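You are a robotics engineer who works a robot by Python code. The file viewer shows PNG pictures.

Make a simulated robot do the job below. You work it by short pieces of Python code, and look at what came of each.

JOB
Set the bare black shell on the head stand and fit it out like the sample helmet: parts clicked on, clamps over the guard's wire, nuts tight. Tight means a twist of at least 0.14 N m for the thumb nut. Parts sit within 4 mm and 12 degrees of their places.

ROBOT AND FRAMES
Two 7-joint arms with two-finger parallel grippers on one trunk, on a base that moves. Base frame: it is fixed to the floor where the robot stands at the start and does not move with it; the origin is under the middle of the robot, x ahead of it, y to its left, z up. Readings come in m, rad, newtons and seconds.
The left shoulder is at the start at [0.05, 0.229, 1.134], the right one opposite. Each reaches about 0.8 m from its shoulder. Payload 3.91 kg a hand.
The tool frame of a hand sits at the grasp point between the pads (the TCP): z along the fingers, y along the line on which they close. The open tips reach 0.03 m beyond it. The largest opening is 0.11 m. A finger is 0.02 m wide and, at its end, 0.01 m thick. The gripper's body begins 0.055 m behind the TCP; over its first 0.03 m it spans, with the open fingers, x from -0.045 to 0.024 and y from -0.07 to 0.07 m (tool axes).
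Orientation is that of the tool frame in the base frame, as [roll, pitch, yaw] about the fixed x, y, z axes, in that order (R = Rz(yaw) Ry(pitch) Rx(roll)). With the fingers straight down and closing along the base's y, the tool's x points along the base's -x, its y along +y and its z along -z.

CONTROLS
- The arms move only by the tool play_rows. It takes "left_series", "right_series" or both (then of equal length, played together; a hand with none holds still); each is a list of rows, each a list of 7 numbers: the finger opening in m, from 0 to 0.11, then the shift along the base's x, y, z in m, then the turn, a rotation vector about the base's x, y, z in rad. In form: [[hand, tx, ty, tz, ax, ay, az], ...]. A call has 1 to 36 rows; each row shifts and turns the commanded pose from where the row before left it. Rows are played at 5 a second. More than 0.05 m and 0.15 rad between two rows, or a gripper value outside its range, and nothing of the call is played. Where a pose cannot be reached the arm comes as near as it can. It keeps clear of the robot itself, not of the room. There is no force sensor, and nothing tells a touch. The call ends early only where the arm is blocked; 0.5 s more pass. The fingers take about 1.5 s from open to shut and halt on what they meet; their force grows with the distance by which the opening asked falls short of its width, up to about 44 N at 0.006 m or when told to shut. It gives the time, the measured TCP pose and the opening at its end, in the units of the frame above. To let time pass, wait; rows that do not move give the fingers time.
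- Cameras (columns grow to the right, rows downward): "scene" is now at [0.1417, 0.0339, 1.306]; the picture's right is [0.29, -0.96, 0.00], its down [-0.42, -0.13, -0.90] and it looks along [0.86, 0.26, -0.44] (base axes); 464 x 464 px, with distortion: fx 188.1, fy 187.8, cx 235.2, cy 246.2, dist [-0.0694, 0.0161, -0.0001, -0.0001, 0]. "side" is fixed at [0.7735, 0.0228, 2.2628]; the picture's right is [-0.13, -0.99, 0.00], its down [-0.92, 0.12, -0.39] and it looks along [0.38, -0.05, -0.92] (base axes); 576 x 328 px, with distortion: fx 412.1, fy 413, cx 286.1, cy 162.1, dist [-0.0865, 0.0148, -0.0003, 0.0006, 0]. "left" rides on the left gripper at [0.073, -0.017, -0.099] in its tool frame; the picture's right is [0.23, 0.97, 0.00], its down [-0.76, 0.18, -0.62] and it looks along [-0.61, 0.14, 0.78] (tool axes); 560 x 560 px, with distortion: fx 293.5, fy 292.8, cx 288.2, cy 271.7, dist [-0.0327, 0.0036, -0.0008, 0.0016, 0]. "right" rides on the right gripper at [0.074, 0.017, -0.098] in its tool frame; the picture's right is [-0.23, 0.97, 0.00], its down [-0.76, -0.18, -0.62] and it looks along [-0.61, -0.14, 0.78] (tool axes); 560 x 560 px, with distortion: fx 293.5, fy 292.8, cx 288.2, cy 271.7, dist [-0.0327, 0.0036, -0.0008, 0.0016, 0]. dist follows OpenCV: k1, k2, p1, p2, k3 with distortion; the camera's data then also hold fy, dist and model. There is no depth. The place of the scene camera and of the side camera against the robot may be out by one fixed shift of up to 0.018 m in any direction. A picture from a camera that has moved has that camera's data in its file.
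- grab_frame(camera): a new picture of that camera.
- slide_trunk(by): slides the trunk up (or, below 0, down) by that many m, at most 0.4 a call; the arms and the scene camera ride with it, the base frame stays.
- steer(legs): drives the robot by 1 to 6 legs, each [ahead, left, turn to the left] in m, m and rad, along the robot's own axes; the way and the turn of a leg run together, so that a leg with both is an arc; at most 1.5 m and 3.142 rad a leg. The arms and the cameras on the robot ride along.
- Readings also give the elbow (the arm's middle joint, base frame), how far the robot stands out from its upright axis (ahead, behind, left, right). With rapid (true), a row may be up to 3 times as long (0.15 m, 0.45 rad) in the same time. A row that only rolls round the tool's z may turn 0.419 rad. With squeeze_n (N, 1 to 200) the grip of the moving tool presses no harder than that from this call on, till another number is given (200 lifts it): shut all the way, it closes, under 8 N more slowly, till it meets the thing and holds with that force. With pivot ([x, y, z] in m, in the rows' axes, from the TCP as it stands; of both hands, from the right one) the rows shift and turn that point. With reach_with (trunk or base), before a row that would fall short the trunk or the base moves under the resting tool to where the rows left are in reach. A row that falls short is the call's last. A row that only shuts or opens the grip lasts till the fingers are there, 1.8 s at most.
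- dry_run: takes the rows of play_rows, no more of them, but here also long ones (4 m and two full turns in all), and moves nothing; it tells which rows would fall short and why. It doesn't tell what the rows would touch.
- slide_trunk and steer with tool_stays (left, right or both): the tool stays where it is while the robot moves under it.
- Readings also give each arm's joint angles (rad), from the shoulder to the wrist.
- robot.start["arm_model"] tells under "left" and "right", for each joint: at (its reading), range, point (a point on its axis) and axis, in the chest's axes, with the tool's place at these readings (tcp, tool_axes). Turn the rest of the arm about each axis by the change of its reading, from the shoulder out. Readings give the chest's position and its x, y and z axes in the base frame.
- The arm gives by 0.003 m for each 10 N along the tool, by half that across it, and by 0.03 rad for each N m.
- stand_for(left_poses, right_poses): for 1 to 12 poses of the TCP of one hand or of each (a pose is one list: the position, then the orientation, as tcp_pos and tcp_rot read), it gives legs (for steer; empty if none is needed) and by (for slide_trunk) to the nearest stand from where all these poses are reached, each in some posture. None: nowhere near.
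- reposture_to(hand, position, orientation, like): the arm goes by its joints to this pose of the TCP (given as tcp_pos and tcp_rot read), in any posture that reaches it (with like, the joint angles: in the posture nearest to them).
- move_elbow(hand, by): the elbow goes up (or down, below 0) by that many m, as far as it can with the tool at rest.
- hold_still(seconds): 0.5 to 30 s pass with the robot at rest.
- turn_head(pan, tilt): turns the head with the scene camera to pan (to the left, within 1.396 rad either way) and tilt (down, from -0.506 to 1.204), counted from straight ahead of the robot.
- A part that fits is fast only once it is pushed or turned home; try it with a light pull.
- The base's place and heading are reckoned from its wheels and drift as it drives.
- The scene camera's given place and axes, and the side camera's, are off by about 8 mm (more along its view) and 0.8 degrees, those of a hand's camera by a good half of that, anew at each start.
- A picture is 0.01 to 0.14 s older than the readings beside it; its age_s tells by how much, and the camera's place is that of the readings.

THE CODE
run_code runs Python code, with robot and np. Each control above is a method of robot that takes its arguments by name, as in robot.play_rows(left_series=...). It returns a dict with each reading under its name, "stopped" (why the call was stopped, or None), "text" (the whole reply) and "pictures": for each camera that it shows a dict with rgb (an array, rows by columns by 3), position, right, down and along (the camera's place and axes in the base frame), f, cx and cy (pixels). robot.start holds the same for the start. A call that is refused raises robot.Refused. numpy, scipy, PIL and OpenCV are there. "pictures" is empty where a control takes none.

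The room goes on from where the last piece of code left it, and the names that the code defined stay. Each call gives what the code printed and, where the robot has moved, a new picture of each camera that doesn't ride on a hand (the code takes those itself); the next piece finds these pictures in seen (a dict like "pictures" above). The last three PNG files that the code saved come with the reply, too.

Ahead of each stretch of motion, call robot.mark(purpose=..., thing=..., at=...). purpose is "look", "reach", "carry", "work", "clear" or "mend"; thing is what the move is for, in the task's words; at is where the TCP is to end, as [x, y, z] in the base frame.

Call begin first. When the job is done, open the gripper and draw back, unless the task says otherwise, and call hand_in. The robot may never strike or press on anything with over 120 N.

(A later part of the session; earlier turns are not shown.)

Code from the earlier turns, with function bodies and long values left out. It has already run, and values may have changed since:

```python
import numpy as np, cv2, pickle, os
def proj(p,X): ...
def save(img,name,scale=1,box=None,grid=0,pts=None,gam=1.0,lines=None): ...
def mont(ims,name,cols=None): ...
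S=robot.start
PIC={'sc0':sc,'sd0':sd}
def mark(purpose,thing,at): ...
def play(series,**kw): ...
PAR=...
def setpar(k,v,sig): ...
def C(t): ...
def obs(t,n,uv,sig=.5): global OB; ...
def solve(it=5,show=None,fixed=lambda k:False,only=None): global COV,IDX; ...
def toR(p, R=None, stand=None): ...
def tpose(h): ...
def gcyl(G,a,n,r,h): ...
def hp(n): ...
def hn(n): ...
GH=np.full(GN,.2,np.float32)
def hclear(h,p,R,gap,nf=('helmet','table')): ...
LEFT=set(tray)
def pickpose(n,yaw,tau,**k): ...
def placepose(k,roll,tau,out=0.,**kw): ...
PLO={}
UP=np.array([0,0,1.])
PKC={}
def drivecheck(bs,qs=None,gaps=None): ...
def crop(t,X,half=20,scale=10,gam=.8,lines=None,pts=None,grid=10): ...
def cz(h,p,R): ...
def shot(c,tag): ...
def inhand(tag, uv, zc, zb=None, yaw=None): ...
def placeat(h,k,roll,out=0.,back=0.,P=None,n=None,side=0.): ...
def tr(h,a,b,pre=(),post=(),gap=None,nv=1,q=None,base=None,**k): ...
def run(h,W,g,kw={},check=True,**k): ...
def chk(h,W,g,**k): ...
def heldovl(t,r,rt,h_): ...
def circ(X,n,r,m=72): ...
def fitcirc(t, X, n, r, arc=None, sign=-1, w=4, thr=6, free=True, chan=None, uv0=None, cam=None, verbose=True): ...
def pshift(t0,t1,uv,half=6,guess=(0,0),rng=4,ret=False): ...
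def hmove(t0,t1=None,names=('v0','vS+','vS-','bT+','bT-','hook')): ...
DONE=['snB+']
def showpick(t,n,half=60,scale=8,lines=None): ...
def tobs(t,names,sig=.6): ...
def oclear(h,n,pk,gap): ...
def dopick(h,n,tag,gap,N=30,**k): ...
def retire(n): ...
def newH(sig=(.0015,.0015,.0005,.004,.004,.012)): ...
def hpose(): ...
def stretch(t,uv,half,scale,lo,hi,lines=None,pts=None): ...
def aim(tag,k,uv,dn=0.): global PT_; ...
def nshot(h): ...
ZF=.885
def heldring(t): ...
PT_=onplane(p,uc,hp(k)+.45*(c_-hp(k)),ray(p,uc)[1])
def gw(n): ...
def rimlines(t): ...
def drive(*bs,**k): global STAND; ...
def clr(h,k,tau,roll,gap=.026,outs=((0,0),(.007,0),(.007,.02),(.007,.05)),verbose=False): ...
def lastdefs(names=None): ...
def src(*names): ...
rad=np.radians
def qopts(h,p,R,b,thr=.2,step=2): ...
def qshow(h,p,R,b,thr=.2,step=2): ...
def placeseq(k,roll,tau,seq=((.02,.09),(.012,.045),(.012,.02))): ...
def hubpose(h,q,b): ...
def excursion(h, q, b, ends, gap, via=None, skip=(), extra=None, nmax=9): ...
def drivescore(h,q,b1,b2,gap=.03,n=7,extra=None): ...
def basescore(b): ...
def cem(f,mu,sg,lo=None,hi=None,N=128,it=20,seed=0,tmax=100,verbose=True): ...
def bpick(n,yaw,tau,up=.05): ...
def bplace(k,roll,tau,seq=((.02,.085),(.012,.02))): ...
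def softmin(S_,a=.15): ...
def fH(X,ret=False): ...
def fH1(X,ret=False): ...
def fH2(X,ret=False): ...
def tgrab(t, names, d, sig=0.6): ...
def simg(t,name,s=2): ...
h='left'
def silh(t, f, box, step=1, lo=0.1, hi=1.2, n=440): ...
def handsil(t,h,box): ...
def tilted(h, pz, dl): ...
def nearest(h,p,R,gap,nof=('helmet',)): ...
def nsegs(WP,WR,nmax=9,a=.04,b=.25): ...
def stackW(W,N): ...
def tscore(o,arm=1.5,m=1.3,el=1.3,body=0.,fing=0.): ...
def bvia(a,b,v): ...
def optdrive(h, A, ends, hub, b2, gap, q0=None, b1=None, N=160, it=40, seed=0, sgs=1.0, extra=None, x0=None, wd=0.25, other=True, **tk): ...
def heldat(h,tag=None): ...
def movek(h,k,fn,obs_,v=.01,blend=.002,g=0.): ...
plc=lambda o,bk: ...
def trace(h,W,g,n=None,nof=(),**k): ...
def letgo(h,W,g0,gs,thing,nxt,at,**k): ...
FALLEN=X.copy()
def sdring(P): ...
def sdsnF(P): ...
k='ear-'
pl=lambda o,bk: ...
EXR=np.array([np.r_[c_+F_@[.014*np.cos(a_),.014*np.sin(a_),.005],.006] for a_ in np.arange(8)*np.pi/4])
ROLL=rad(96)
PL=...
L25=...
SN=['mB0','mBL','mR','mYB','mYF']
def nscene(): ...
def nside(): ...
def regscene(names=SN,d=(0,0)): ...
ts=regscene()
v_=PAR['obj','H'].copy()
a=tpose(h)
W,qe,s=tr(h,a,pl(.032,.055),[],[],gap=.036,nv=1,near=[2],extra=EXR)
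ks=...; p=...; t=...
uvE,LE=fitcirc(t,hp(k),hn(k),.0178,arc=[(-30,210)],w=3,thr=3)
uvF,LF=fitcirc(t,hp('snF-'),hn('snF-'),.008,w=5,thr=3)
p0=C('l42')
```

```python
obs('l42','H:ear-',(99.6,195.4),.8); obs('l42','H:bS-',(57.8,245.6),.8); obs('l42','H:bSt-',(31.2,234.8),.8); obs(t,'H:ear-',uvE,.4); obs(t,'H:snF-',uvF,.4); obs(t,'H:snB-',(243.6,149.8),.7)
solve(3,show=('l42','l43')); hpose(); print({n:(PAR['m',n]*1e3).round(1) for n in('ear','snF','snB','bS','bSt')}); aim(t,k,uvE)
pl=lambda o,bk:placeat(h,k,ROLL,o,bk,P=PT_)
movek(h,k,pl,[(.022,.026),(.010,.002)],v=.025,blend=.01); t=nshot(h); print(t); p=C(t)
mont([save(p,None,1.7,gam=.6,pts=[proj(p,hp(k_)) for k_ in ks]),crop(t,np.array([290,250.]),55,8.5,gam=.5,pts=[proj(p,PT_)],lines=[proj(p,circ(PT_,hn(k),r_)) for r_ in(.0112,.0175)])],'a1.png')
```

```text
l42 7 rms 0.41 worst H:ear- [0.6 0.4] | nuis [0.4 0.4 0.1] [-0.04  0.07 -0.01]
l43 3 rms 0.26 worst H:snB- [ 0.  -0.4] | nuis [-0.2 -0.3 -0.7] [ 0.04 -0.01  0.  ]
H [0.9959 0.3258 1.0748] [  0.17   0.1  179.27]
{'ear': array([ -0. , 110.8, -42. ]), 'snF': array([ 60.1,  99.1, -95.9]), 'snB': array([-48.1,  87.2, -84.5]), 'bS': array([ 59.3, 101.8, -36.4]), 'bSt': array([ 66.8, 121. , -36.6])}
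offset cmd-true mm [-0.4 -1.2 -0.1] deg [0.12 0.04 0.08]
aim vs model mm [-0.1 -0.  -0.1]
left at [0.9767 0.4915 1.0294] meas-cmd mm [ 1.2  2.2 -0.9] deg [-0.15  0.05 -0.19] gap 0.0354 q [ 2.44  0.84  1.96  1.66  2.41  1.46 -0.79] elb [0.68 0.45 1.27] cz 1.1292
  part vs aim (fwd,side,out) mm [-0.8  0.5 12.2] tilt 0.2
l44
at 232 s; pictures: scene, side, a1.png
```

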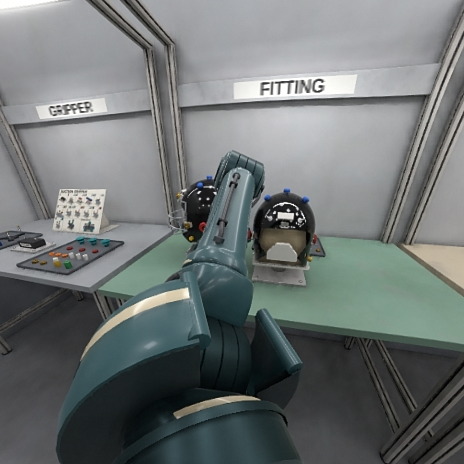

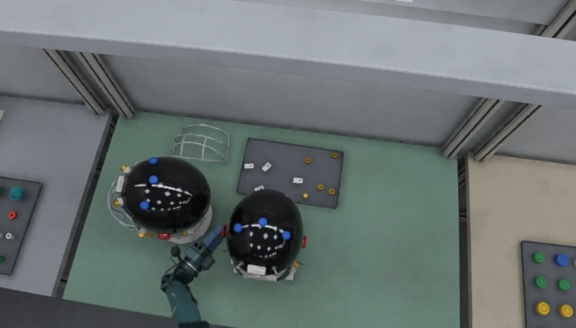

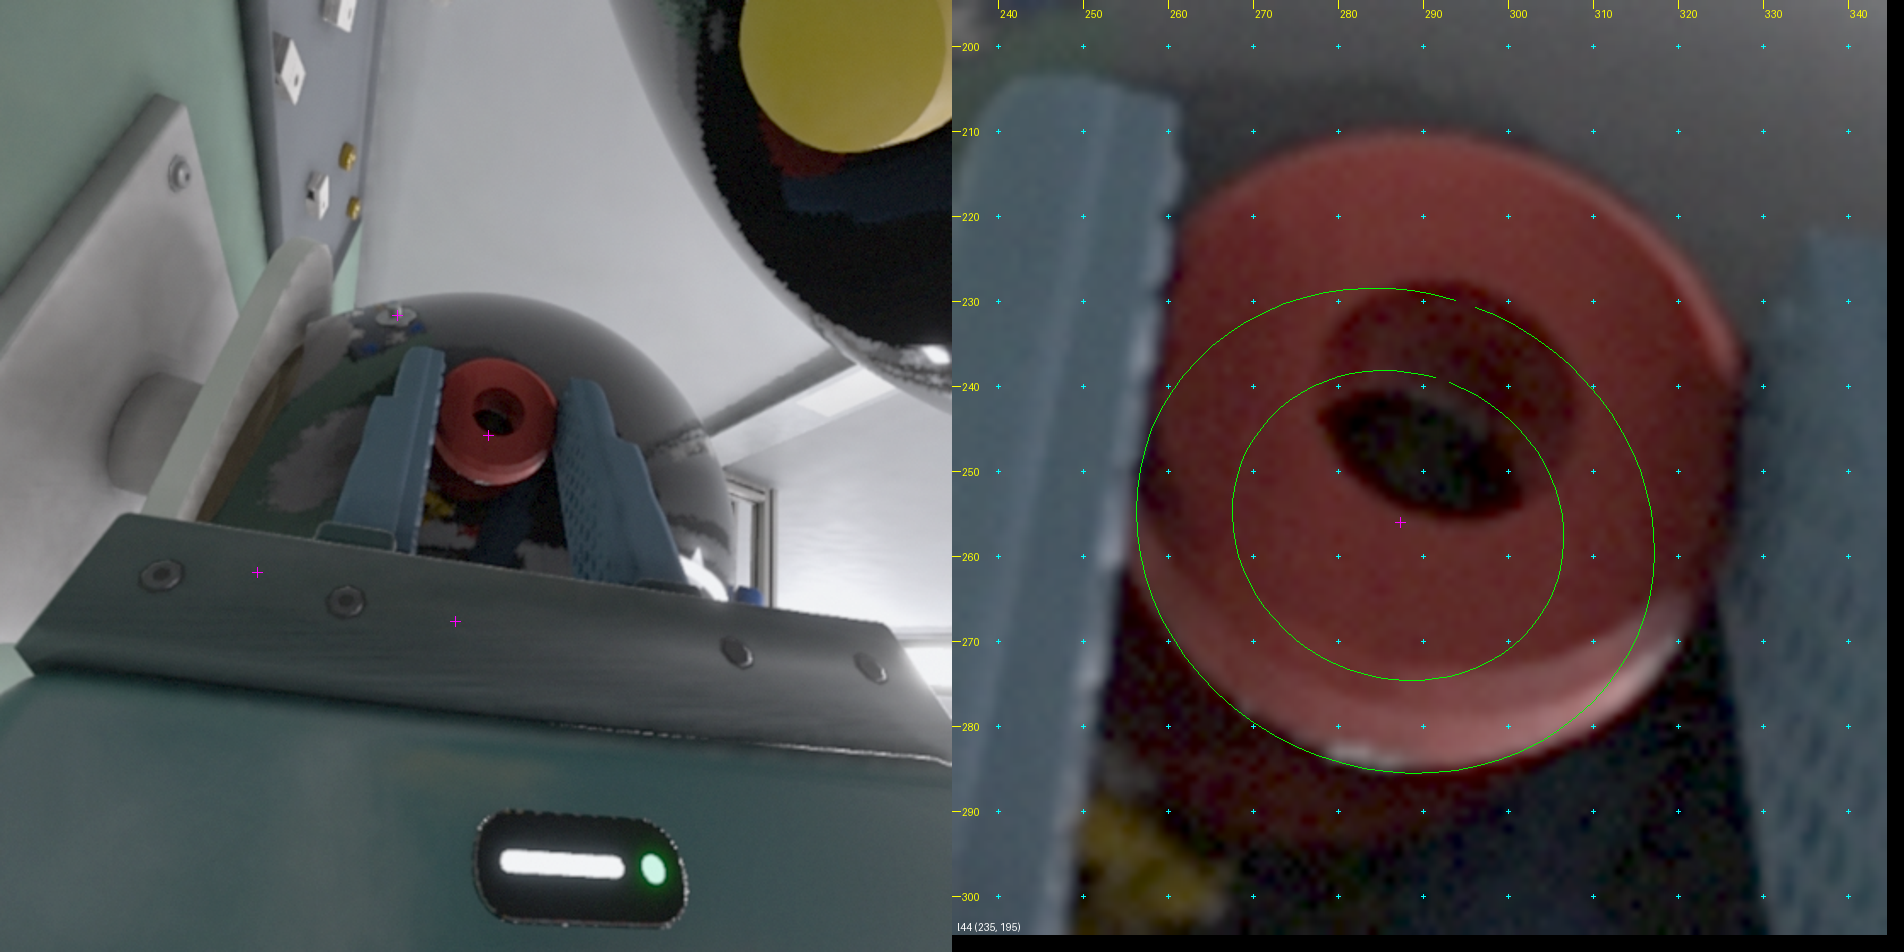

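```python
uvB,LB=fitcirc(t,hp('snB-'),hn('snB-'),.008,arc=[(160,380)],w=3,thr=3); print(uvB,proj(p,hp('snB-')))
aim(t,k,proj(p,PT_)); mark('work','red ear ring',toR(pl(0,0)[0])); movek(h,k,pl,[(.004,0),(-.011,0)],v=.009); t1=nshot(h); hmove('sd15')
movek(h,k,pl,[(.006,0)],v=.008); t2=nshot(h); hmove('sd15'); print(t1,t2)
mont([crop(tt,np.array([275,230.]),70,6.8,gam=.6,lines=heldring(tt),pts=[proj(C(tt),hp('snB-'))]) for tt in(t1,t2)],'a1.png')
```

```text
l44 shift [-1.1 -0.1] r 7.8 n 51 med 0.25
[232.6083 185.4172] [233.6644 185.5165]
offset cmd-true mm [-0.9 -2.1  1. ] deg [0.19 0.   0.13]
aim vs model mm [-0.1 -0.  -0.1]
left at [0.9766 0.4784 1.0316] meas-cmd mm [-0.2 10.8 -2.2] deg [0.29 0.18 0.63] gap 0.0353 q [ 2.44  0.81  1.99  1.69  2.43  1.42 -0.83] elb [0.68 0.45 1.28] cz 1.1287
  part vs aim (fwd,side,out) mm [0.1 1.  0.2] tilt 0.7
shell moved mm:  v0(0.1,-3.9) vS+(-0.7,-3.8) vS-(1.3,-3.7)? bT+(-1.2,0.7) bT-(2.7,0.1) hook(12.1,-9.1)?
left at [0.9781 0.4826 1.0322] meas-cmd mm [ 1.2 -1.8  0.5] deg [ 0.18 -0.02 -0.26] gap 0.0353 q [ 2.44  0.83  1.97  1.67  2.41  1.44 -0.81] elb [0.68 0.45 1.27] cz 1.1301
  part vs aim (fwd,side,out) mm [ 1.1 -0.3  4. ] tilt 0.3
shell moved mm:  v0(0.2,-0.5) vS+(-1.2,-0.5) vS-(1.3,-0.7) bT+(-1.7,3.9) bT-(2.1,3.4) hook(11.8,-6.9)?
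l45 l46
at 234 s; pictures: scene, side, a1.png
```

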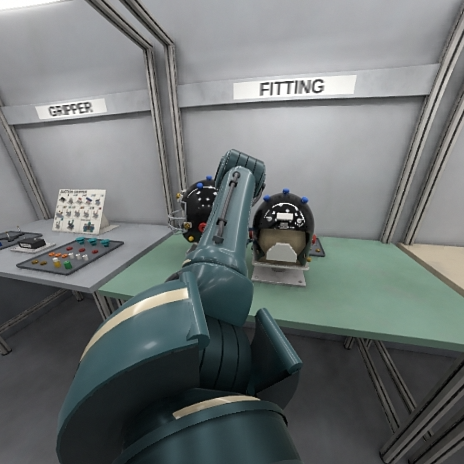

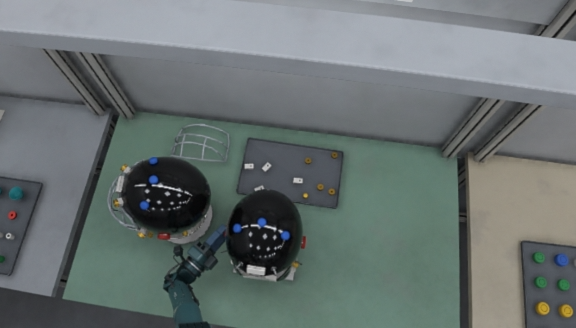

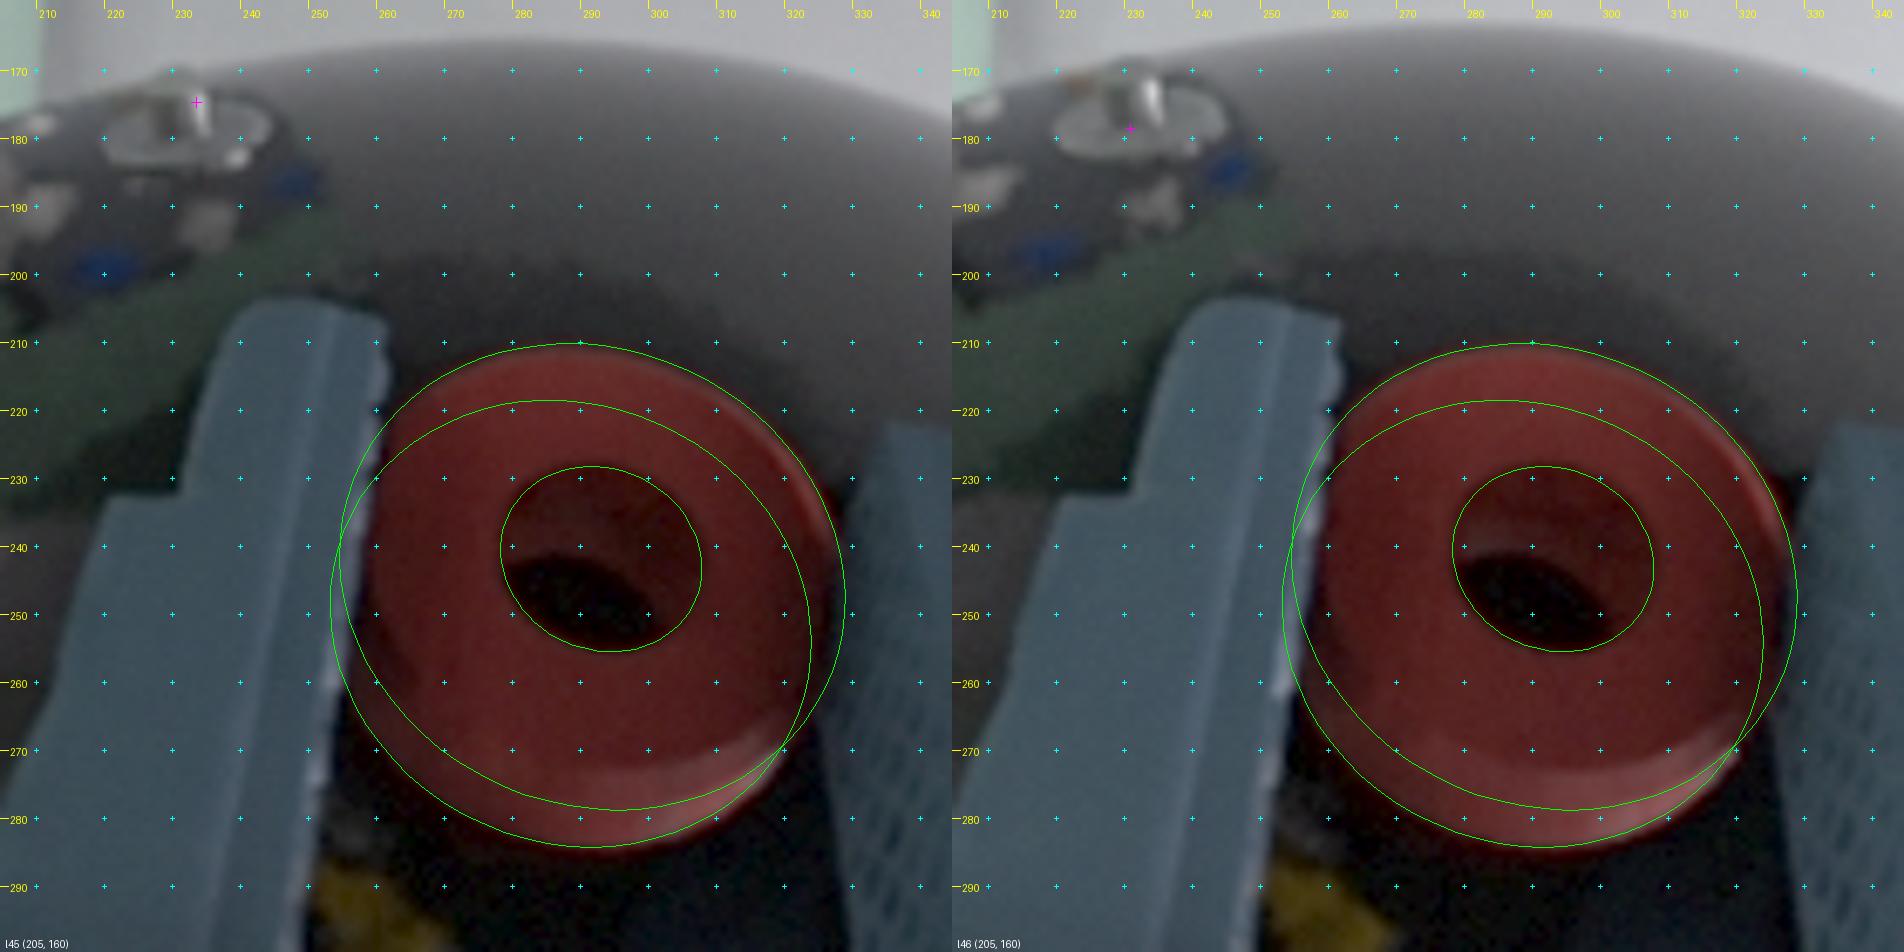

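```python
mark('clear','red ear ring',toR(pl(.03,.06)[0])); play({h:[[.046,0,0,0,0,0,0]]},squeeze_n=200); t3=nshot(h); hmove('sd15')
print('ring',pshift(t2,t3,(293,241),20,rng=8,ret=True),'stud',pshift(t2,t3,(233,177),12,rng=8,ret=True))
mont([crop(tt,np.array([275,230.]),70,6.8,gam=.6) for tt in(t2,t3)],'a1.png')
TAU=rad(20); 
for tau,yw in((20,30),(20,40),(20,50),(25,45),(30,45),(35,45),(35,90),(45,90)):
    pk=pickpose('Y4',rad(yw),rad(tau),h0=.002); print(tau,yw,'others %.1f'%(oclear(h,'Y4',pk,.024)*1e3),{k_:round(float(v)*1e3,1) for k_,v in hclear(h,*pk,.024).items()})
```

```text
shell moved mm:  v0(0.1,-0.4) vS+(-1.3,-0.5) vS-(1.1,-0.6) bT+(-1.4,3.8) bT-(2.4,3.3) hook(11.8,-6.9)?
ring (array([-1.0318,  4.0159]), 0.9693805575370789) stud (array([-0.3005,  4.6071]), 0.9786996245384216)
20 30 others 4.9 {'table': 28.0, 'wall': 210.8, 'post': 465.9, 'sample': 155.0, 'helmet': 10.5}
20 40 others 3.2 {'table': 28.0, 'wall': 214.6, 'post': 456.3, 'sample': 155.0, 'helmet': 7.9}
20 50 others 2.1 {'table': 28.0, 'wall': 206.8, 'post': 449.4, 'sample': 155.0, 'helmet': 8.2}
25 45 others 2.3 {'table': 28.0, 'wall': 215.4, 'post': 449.6, 'sample': 155.0, 'helmet': 3.3}
30 45 others 2.3 {'table': 28.0, 'wall': 220.4, 'post': 447.1, 'sample': 155.0, 'helmet': 4.2}
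35 45 others 2.2 {'table': 28.0, 'wall': 225.4, 'post': 444.7, 'sample': 155.0, 'helmet': 7.6}
35 90 others 1.8 {'table': 28.0, 'wall': 191.3, 'post': 378.1, 'sample': 155.0, 'helmet': 40.5}
45 90 others 1.9 {'table': 28.0, 'wall': 191.3, 'post': 352.7, 'sample': 155.0, 'helmet': 49.6}
at 234 s; pictures: scene, side, a1.png
```

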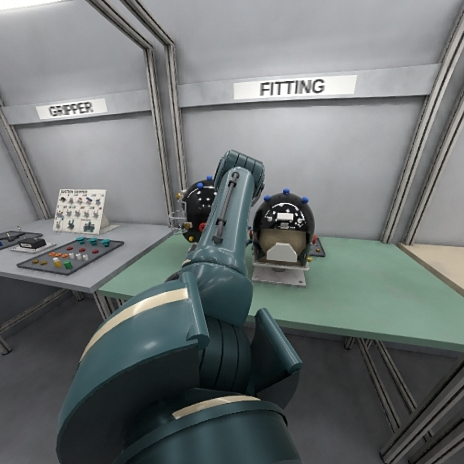

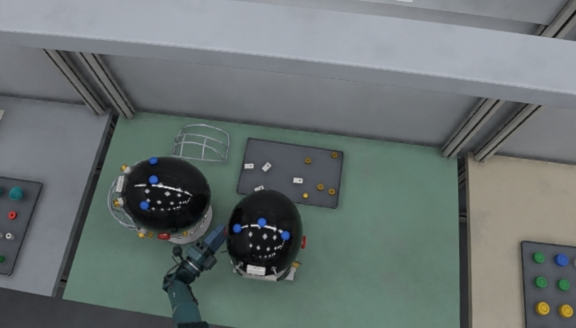

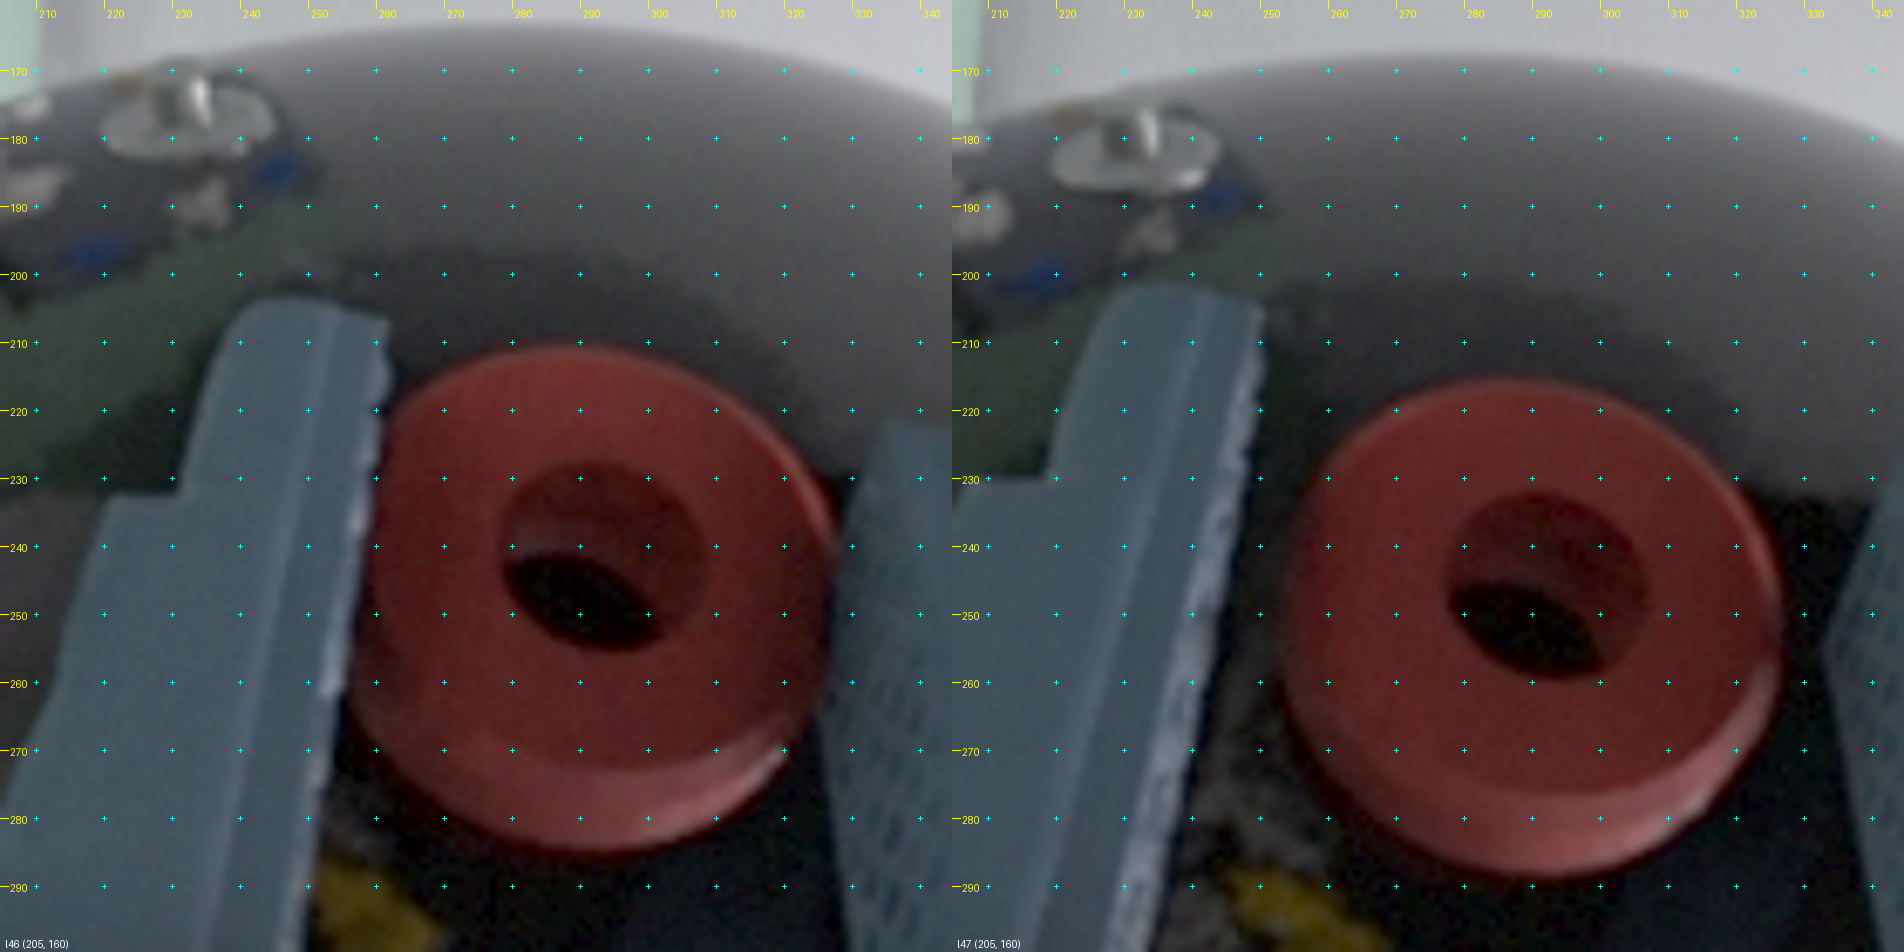

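```python
DONE.append('ear-'); gcyl(GH,hp('ear-'),hn('ear-'),.019,.014); PLO.clear(); PKC.clear()
for tau,yw in((0,10),(10,0),(10,15),(10,30),(15,15),(15,30),(20,15),(45,85),(45,95)):
    pk=pickpose('Y4',rad(yw),rad(tau),h0=.002); print(tau,yw,'others %.1f'%(oclear(h,'Y4',pk,.024)*1e3),{k_:round(float(v)*1e3,1) for k_,v in hclear(h,*pk,.024).items() if k_=='helmet'})
for tau in (10,15):
    for ro in (90,110,130,150,170): print(tau,ro,nearest(h,*placepose('snF-',rad(ro),rad(tau),h0=.002),.024))
```

```text
0 10 others 10.1 {'helmet': 36.4}
10 0 others 14.0 {'helmet': 23.4}
10 15 others 8.0 {'helmet': 22.3}
10 30 others 5.6 {'helmet': 22.3}
15 15 others 7.7 {'helmet': 15.5}
15 30 others 5.3 {'helmet': 16.5}
20 15 others 7.2 {'helmet': 9.9}
45 85 others 1.5 {'helmet': 43.8}
45 95 others 1.3 {'helmet': 55.4}
10 90 {'table': (21.9, [24, -61, -102]), 'sample': (17.2, [81, -17, -108])}
10 110 {'table': (23.7, [81, -17, -108]), 'sample': (26.0, [81, -17, -108])}
10 130 {'table': (9.1, [81, -17, -108]), 'sample': (30.8, [81, -17, -108])}
10 150 {'table': (0.5, [81, -17, -108]), 'sample': (23.1, [24, 61, -102])}
10 170 {'table': (-0.9, [81, -17, -108]), 'sample': (18.7, [-24, 61, -102])}
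15 90 {'table': (21.8, [24, -61, -102]), 'sample': (25.1, [81, -17, -108])}
15 110 {'table': (27.2, [81, -17, -108]), 'sample': (37.0, [81, -17, -108])}
15 130 {'table': (16.3, [81, -17, -108]), 'sample': (34.8, [24, 61, -78])}
15 150 {'table': (10.6, [81, -17, -108]), 'sample': (28.5, [24, 61, -102])}
15 170 {'table': (10.6, [81, -17, -108]), 'sample': (18.9, [24, 61, -102])}
at 234 s; pictures: none, as the robot has not moved
```

```python
TAU=rad(12); YAW=rad(15); pk=pickpose('Y4',YAW,TAU,h0=.002); a=tpose(h); plc=lambda o,bk:cz(h,*pl(o,bk))
A=[a,plc(.02,.022),plc(.034,.055)]; hub=PL['W2'][0]
PL2=optdrive(h,A,[(pk[0]+UP*.09+[.01,-.01,0],pk[1]),(pk[0]+UP*.035,pk[1]),pk],hub,np.array([.38,.17,-1.12]),.04,body=.2,fing=.4,wd=.12,arm=1.6)
W=PL2['W1']; gs=[.046,.046,.04,.026]; r=chk(h,W,.046); trace(h,W,gs,6)
```

```text
cem 40 its best 0.604
m 1.52 arm 4.55 self 5.81 body 1.79 fing 1.43 err 1.49 el 2.41 rows 7 q [2.47 0.42 1.24 1.22 1.62 1.55 0.02]
m 1.81 arm 1.05 self 6.03 body 1.44 fing 2.76 err 1.50 el 2.35 rows 8 q [ 1.66  0.5   1.72  1.32  1.52  1.21 -0.38]
[1.   0.65 1.   1.   1.  ] b2 [ 0.411  0.193 -1.185  1.13 ] drive 0.32 hub [0.947 0.471 1.286] -> [1.184 0.202 1.286]
left 9 rows margin 0.42 (j6) err 0.000 0.00 clear 0.114 self 0.083 hand 0.011 helmet row 0 q [2.46 0.42 1.24 1.21 1.63 1.56 0.02]
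0 [0.958 0.477 1.032] {'sample': (26.2, [81, -17, -108]), 'helmet': (5.7, [-10, 23, 30])}
1 [0.925 0.493 1.044] {'sample': (37.7, [81, -17, -108]), 'helmet': (24.1, [-10, -23, 30])}
2 [0.929 0.489 1.084] {'helmet': (26.8, [-10, -22, 30]), 'sample': (33.2, [81, -17, -108])}
3 [0.933 0.485 1.124] {'sample': (34.9, [81, -17, -108]), 'helmet': (32.5, [-10, -21, 30])}
4 [0.937 0.482 1.164] {'helmet': (34.9, [-10, -19, 30])}
5 [0.941 0.478 1.204] {}
at 234 s; pictures: none, as the robot has not moved
```

```python
mark('reach','yellow cap',toR(pk[0])); run(h,W,gs); hmove('sd15'); drivecheck([PL2['b2']]); drive(PL2['b2']); t=nshot(h); print(t); showpick(t,'Y4')
```

```text
left at [0.95   0.4924 1.2857] meas-cmd mm [ 3.   1.6 -0.3] deg [-0.18  0.14  0.36] gap 0.0265 q [2.46 0.43 1.23 1.21 1.64 1.57 0.02] elb [0.62 0.37 1.35] cz 1.1299
shell moved mm:  v0(0.1,-0.4) vS+(-1.3,-0.5) vS-(1.2,-0.7) bT+(-1.3,3.8) bT-(2.4,3.4) hook(11.8,-6.9)?
wheel-leg 0.418  edge 0.102 | left hand 0.056 helmet arm 0.136 end [1.18 0.2  1.29] | right hand 0.155 sample arm 0.138 end [ 0.5  -0.32  1.19]
legs [[ 0.248  0.133 -0.132]] base [ 0.4176  0.182  -1.1845  1.1305] stand 11 t 238.9
l48
at 239 s; pictures: scene, side, a1.png
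```

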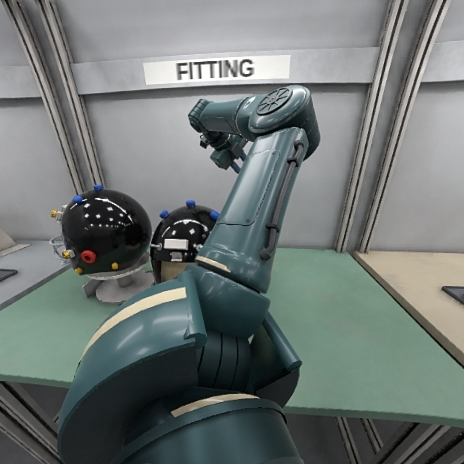

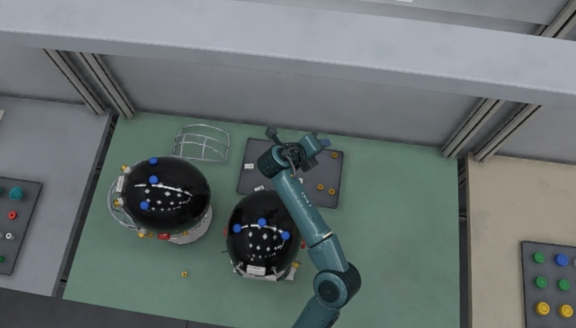

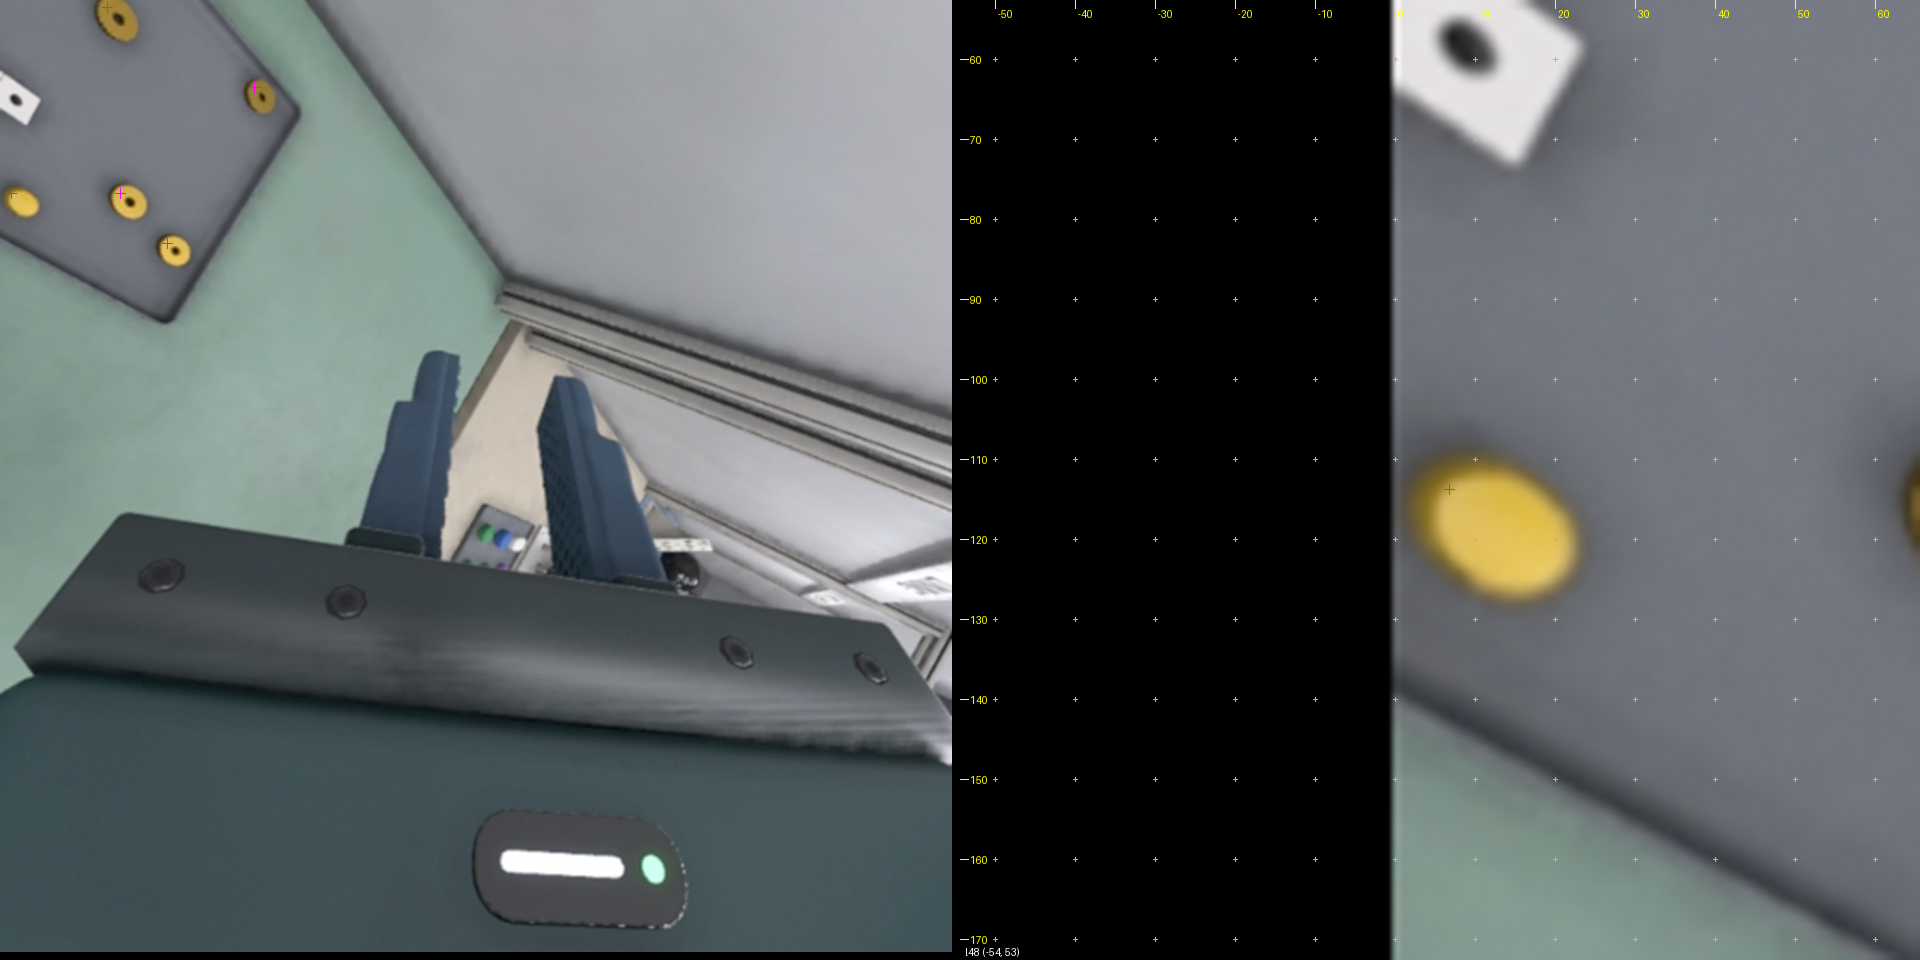

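```python
tgrab(t,['N1','N3','N4','Y4'],np.array([4,5])); ts=regscene(['mB0','mBL','mR','mYB'],(0,0))
hov=(pk[0]+UP*.03,pk[1]); a=tpose(h)
W,qe,s=tr(h,a,hov,[],[(pk[0]+UP*.08+[.008,-.008,0],pk[1])],gap=.026,nv=1,near=[3]); W[1]=(W[1][0]+[.01,-.015,0],W[1][1]); r=chk(h,W,.026); trace(h,W,.026)
if s>.8:
    run(h,W,.026); t=nshot(h); print(t); tobs(t,['Y4']); showpick(t,'Y4',lines=rimlines(t))
```

```text
N1 [3.  4.7] N3 [4.5 4.3] N4 [3.8 3.6] Y4 [5.5 4.6] l48 4 rms 0.14 worst N3 [-0.2 -0.1] | nuis [-0.1 -0.  -0. ] [ 0.   -0.01  0.01]
base [ 0.419   0.1862 -1.1826  1.1305] sd [2.  4.  4.9]
sc30
mB0 [-0.1 -0.2] mBL [ 0.5 -0.3] mR [ 0.2 -0.9] mYB [-0.1 -0.6] sc30 4 rms 0.23 worst mR [-0.   0.3] | nuis [ 0.   0.2 -0. ] [-0.03  0.   -0.03]
base [ 0.4186  0.1844 -1.1807  1.1305] sd [1.6 3.5 4.2]
1.00 m 1.74 arm 1.30 self 6.04 body 1.25 fing 2.73 err 1.50 el 2.47 rows 8 q [ 1.71  0.48  1.65  1.37  1.51  1.26 -0.41]
left 10 rows margin 0.44 (j6) err 0.000 0.00 clear 0.033 self 0.088 hand 0.020 helmet row 9 q [ 1.71  0.48  1.65  1.37  1.51  1.27 -0.41]
0 [1.194 0.203 1.264] {}
1 [1.197 0.2   1.224] {}
2 [1.2   0.197 1.185] {}
3 [1.201 0.196 1.145] {}
4 [1.2   0.198 1.106] {}
5 [1.198 0.202 1.067] {'helmet': (35.5, [-24, -61, -78])}
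6 [1.195 0.207 1.027] {'helmet': (30.0, [-24, -61, -102])}
7 [1.191 0.212 0.988] {'helmet': (25.1, [-24, -61, -102])}
8 [1.187 0.217 0.96 ] {'helmet': (20.6, [-24, -61, -102])}
9 [1.185 0.219 0.948] {'helmet': (19.4, [-24, -61, -102]), 'table': (36.9, [-10, -24, 30])}
left at [1.186  0.2393 0.9514] meas-cmd mm [-0.2  0.9  3. ] deg [ 0.24  0.09 -0.03] gap 0.0265 q [ 1.71  0.47  1.64  1.37  1.5   1.27 -0.4 ] elb [0.9  0.06 1.17] cz 1.1291
l49
Y4 [-2.3 -0.9] l49 1 rms 0.12 worst Y4 [0.1 0. ] | nuis [0.4 0.1 0. ] [-0.01  0.02  0.  ]
at 241 s; pictures: scene, side, a1.png
```

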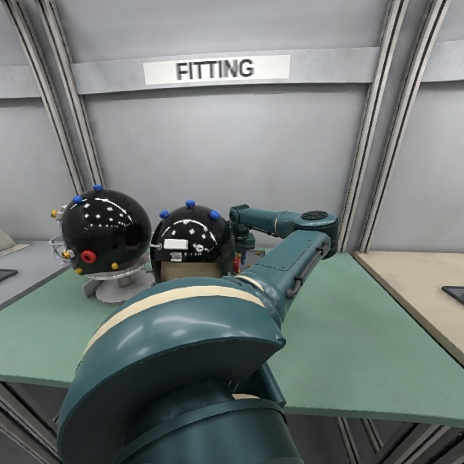

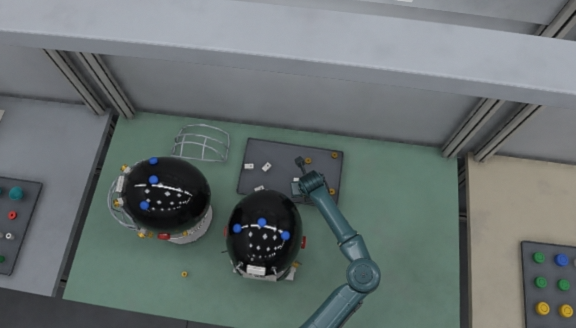

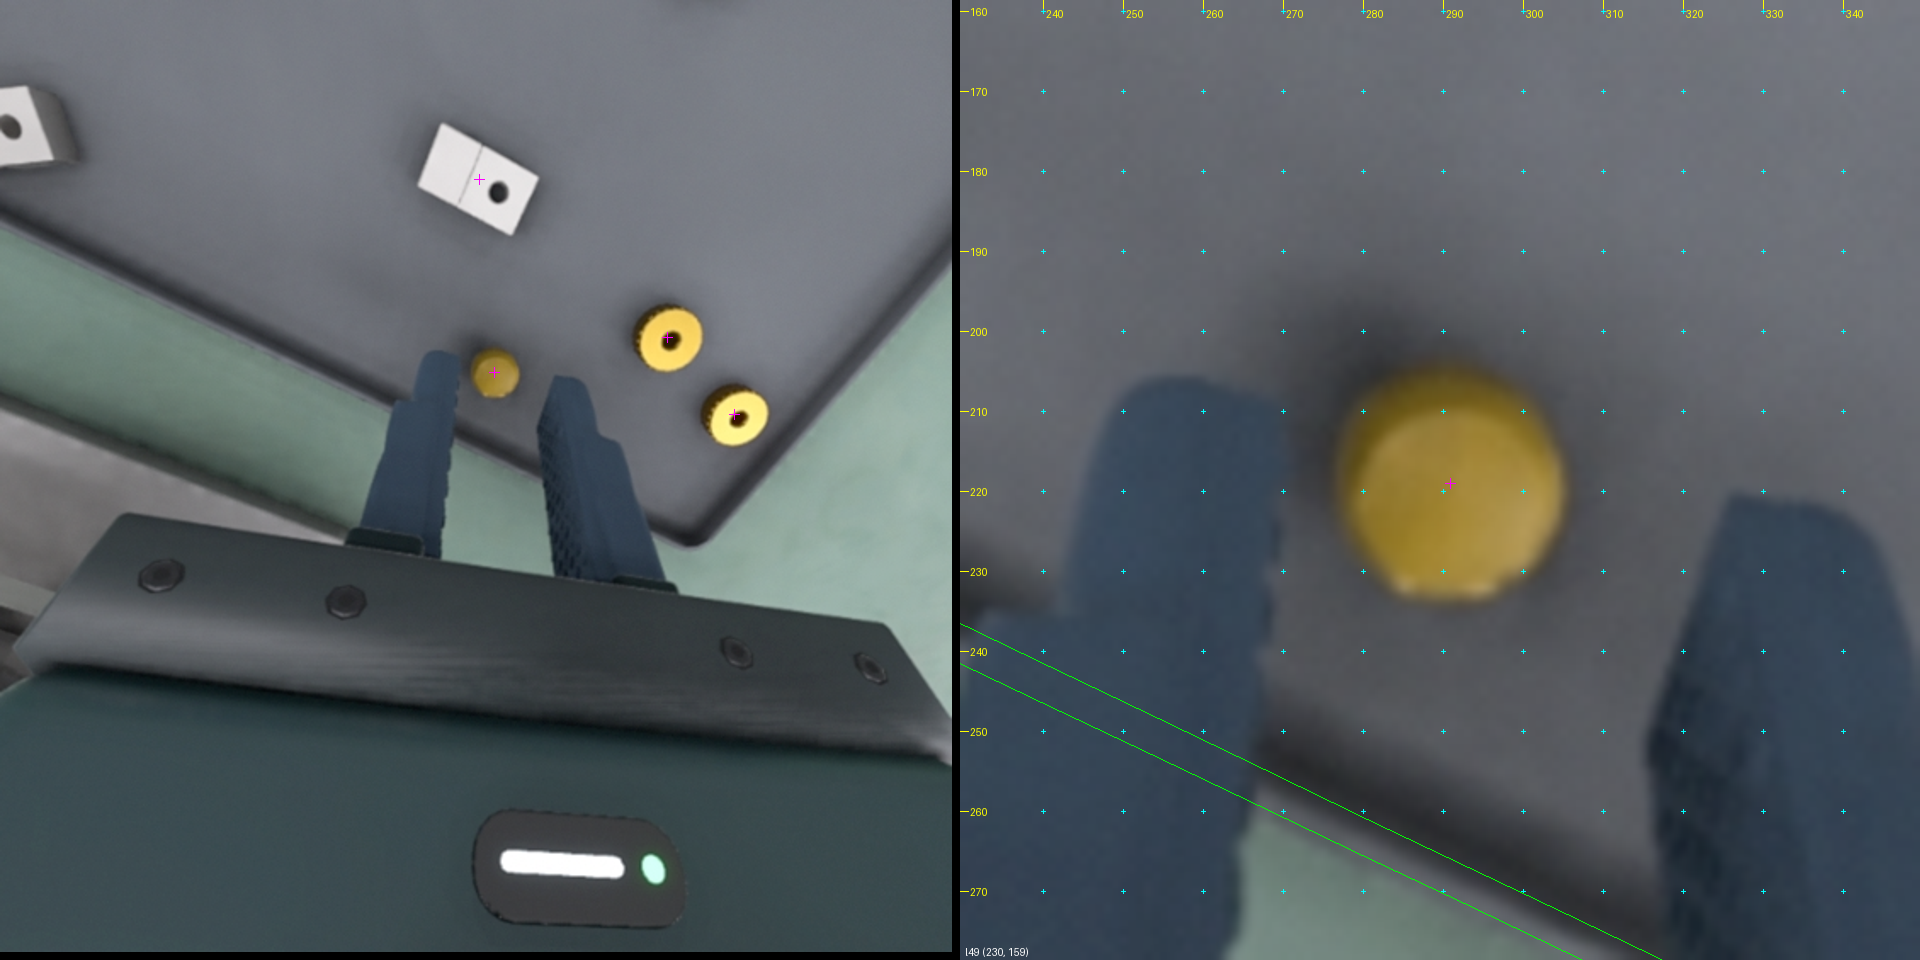

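```python
tobs(t,['N3','N4','C4']); dopick(h,'Y4',t,.026,40,h0=.0015); t=nshot(h); print(t); showpick(t,'Y4',40,12)
```

```text
N3 [0.4 0.4] N4 [0.  0.3] C4 [-1.3  0. ] l49 4 rms 0.28 worst C4 [0.4 0. ] | nuis [ 0.5 -0.   0.4] [-0.    0.01  0.01]
offset cmd-true mm [ 0.1 -1.3 -2.6] deg [-0.17 -0.12  0.03]
left at [1.186  0.2378 0.9149] meas-cmd mm [-0.2 -0.3 -0.4] deg [ 0.41  0.22 -0.11] gap 0.0262 q [ 1.66  0.48  1.72  1.36  1.54  1.21 -0.41] elb [0.9  0.06 1.15] cz 1.1291
gap 0.0155
l50
at 244 s; pictures: scene, side, a1.png
```

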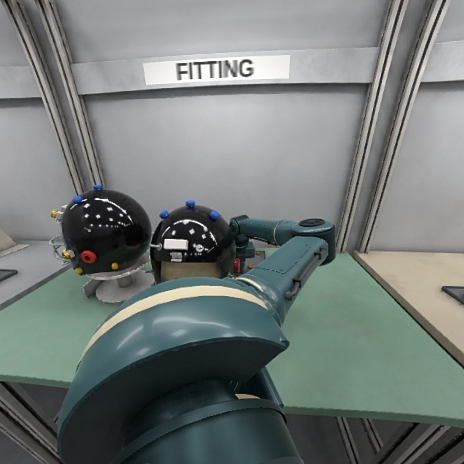

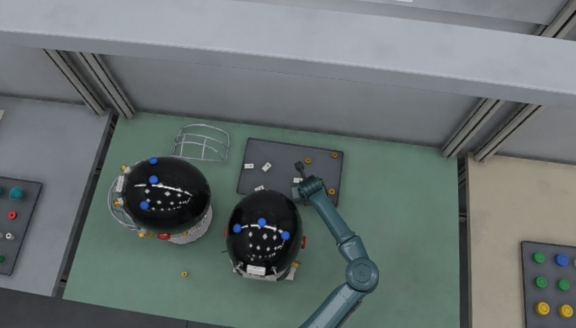

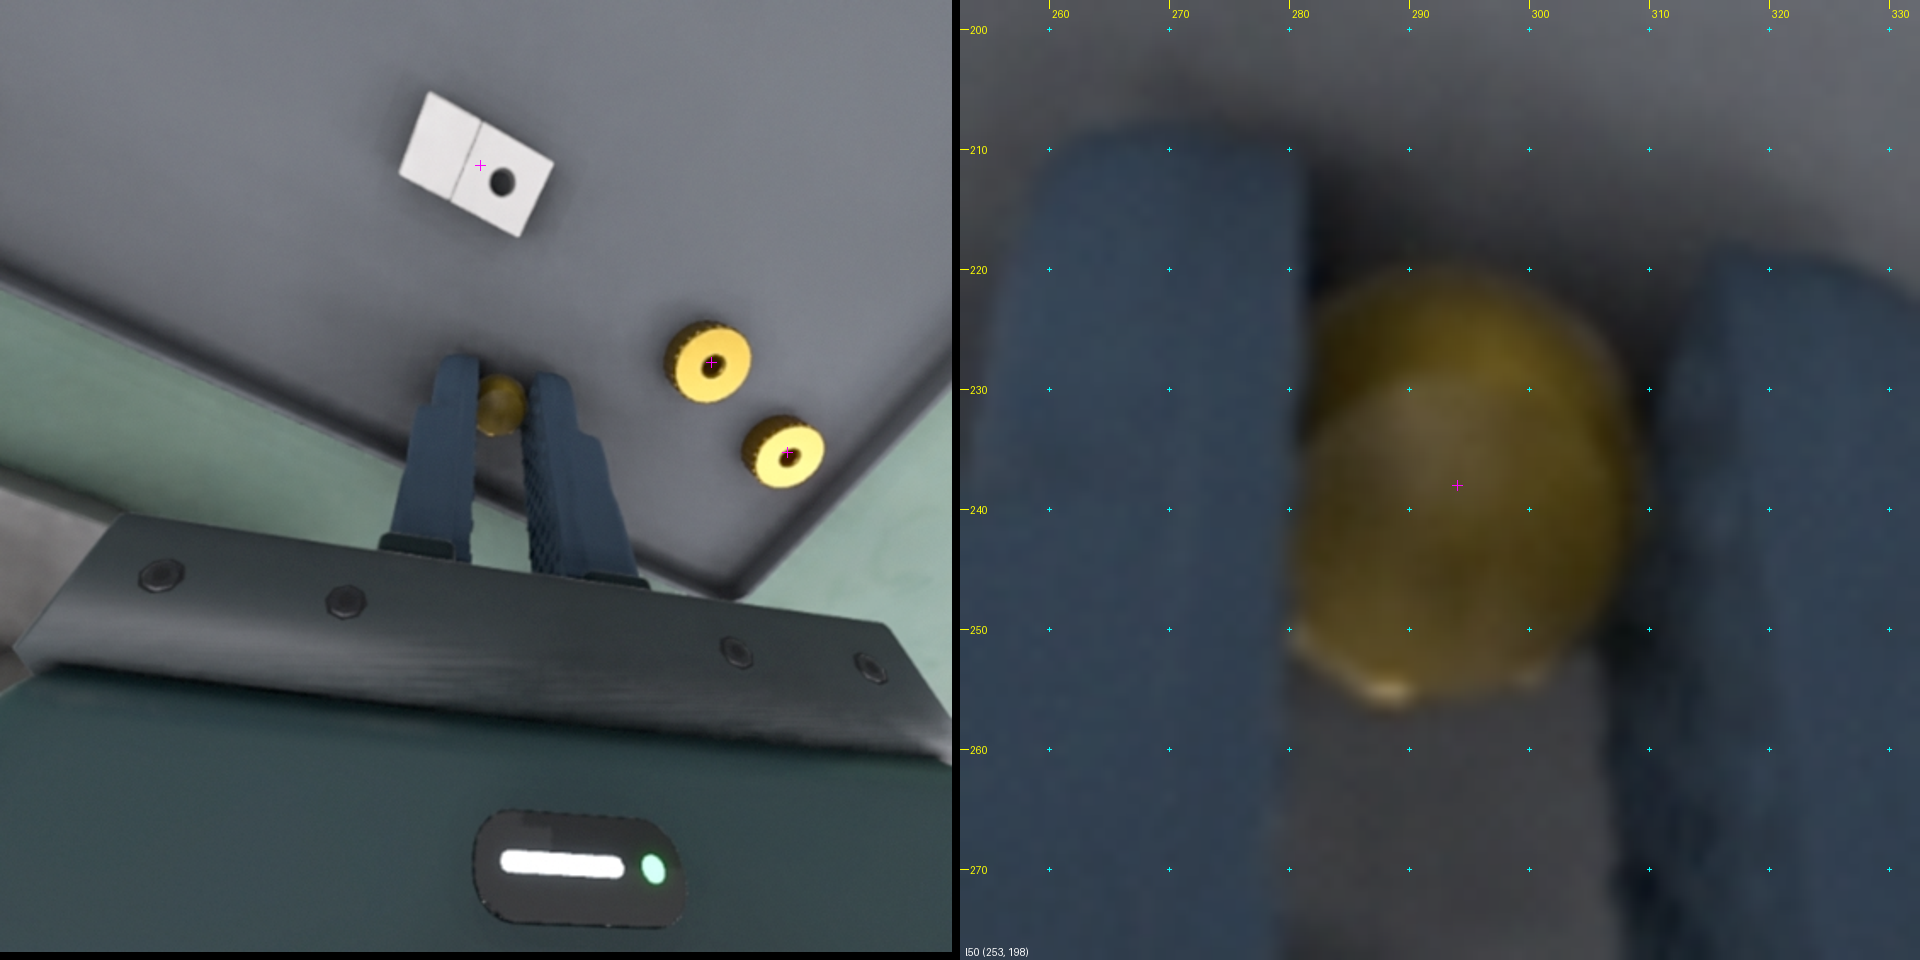

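```python
inhand(t,(291.3,242.3),ZF+.010); retire('Y4'); k='snF-'; ROLL=rad(105); pl=lambda o,bk:placeat(h,k,ROLL,o,bk)
mont([stretch(t,np.array([292,240.]),30,14,10,130,lines=heldovl(t,.0085,.007,.010))],'a1.png')
for o,bk in((0,0),(.014,.022),(.04,.03)): print(o,bk,nearest(h,*pl(o,bk),.016))
a=tpose(h); A=[a,(a[0]+UP*.06+[.006,-.006,0],a[1])]; res=[]
for ro in (100,115):
    ROLL=rad(ro); res.append(optdrive(h,A,[pl(.04,.035),pl(.014,.02),pl(0,0)],PL2['W2'][0],np.array([.17,.4,-1.11]),.016,body=.2,fing=.4,wd=.12,arm=1.2))
```

```text
part in tool mm [-2.8 -1.4 30.2] axis [ 0.206  0.006 -0.978]
0 0 {'table': (25.9, [24, -61, -102]), 'sample': (31.3, [81, -17, -108])}
0.014 0.022 {'table': (29.8, [24, -61, -102])}
0.04 0.03 {'table': (28.6, [24, -61, -102])}
cem 40 its best 0.824
m 1.65 arm 1.45 self 6.12 body 1.38 fing 3.33 err 1.50 el 2.33 rows 8 q [ 2.47  0.46  1.2   1.25  1.68  1.51 -0.17]
m 1.26 arm 1.46 self 6.26 body 1.20 fing 1.94 err 1.48 el 2.17 rows 9 q [ 2.55  1.29  2.19  1.12  1.87  1.44 -0.73]
[1.   0.97 1.   1.   1.  ] b2 [ 0.098  0.466 -1.19   1.129] drive 0.43 hub [1.2   0.224 1.279] -> [0.882 0.505 1.279]
cem 40 its best 0.848
m 1.61 arm 1.45 self 6.11 body 1.30 fing 3.20 err 1.50 el 2.43 rows 8 q [ 2.48  0.46  1.25  1.26  1.72  1.51 -0.16]
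m 1.30 arm 1.88 self 6.25 body 1.50 fing 1.75 err 1.48 el 2.20 rows 8 q [ 2.51  1.25  2.18  1.13  1.87  1.43 -0.44]
[1. 1. 1. 1. 1.] b2 [ 0.099  0.472 -1.193  1.129] drive 0.43 hub [1.202 0.21  1.279] -> [0.885 0.494 1.279]
at 244 s; pictures: a1.png
```

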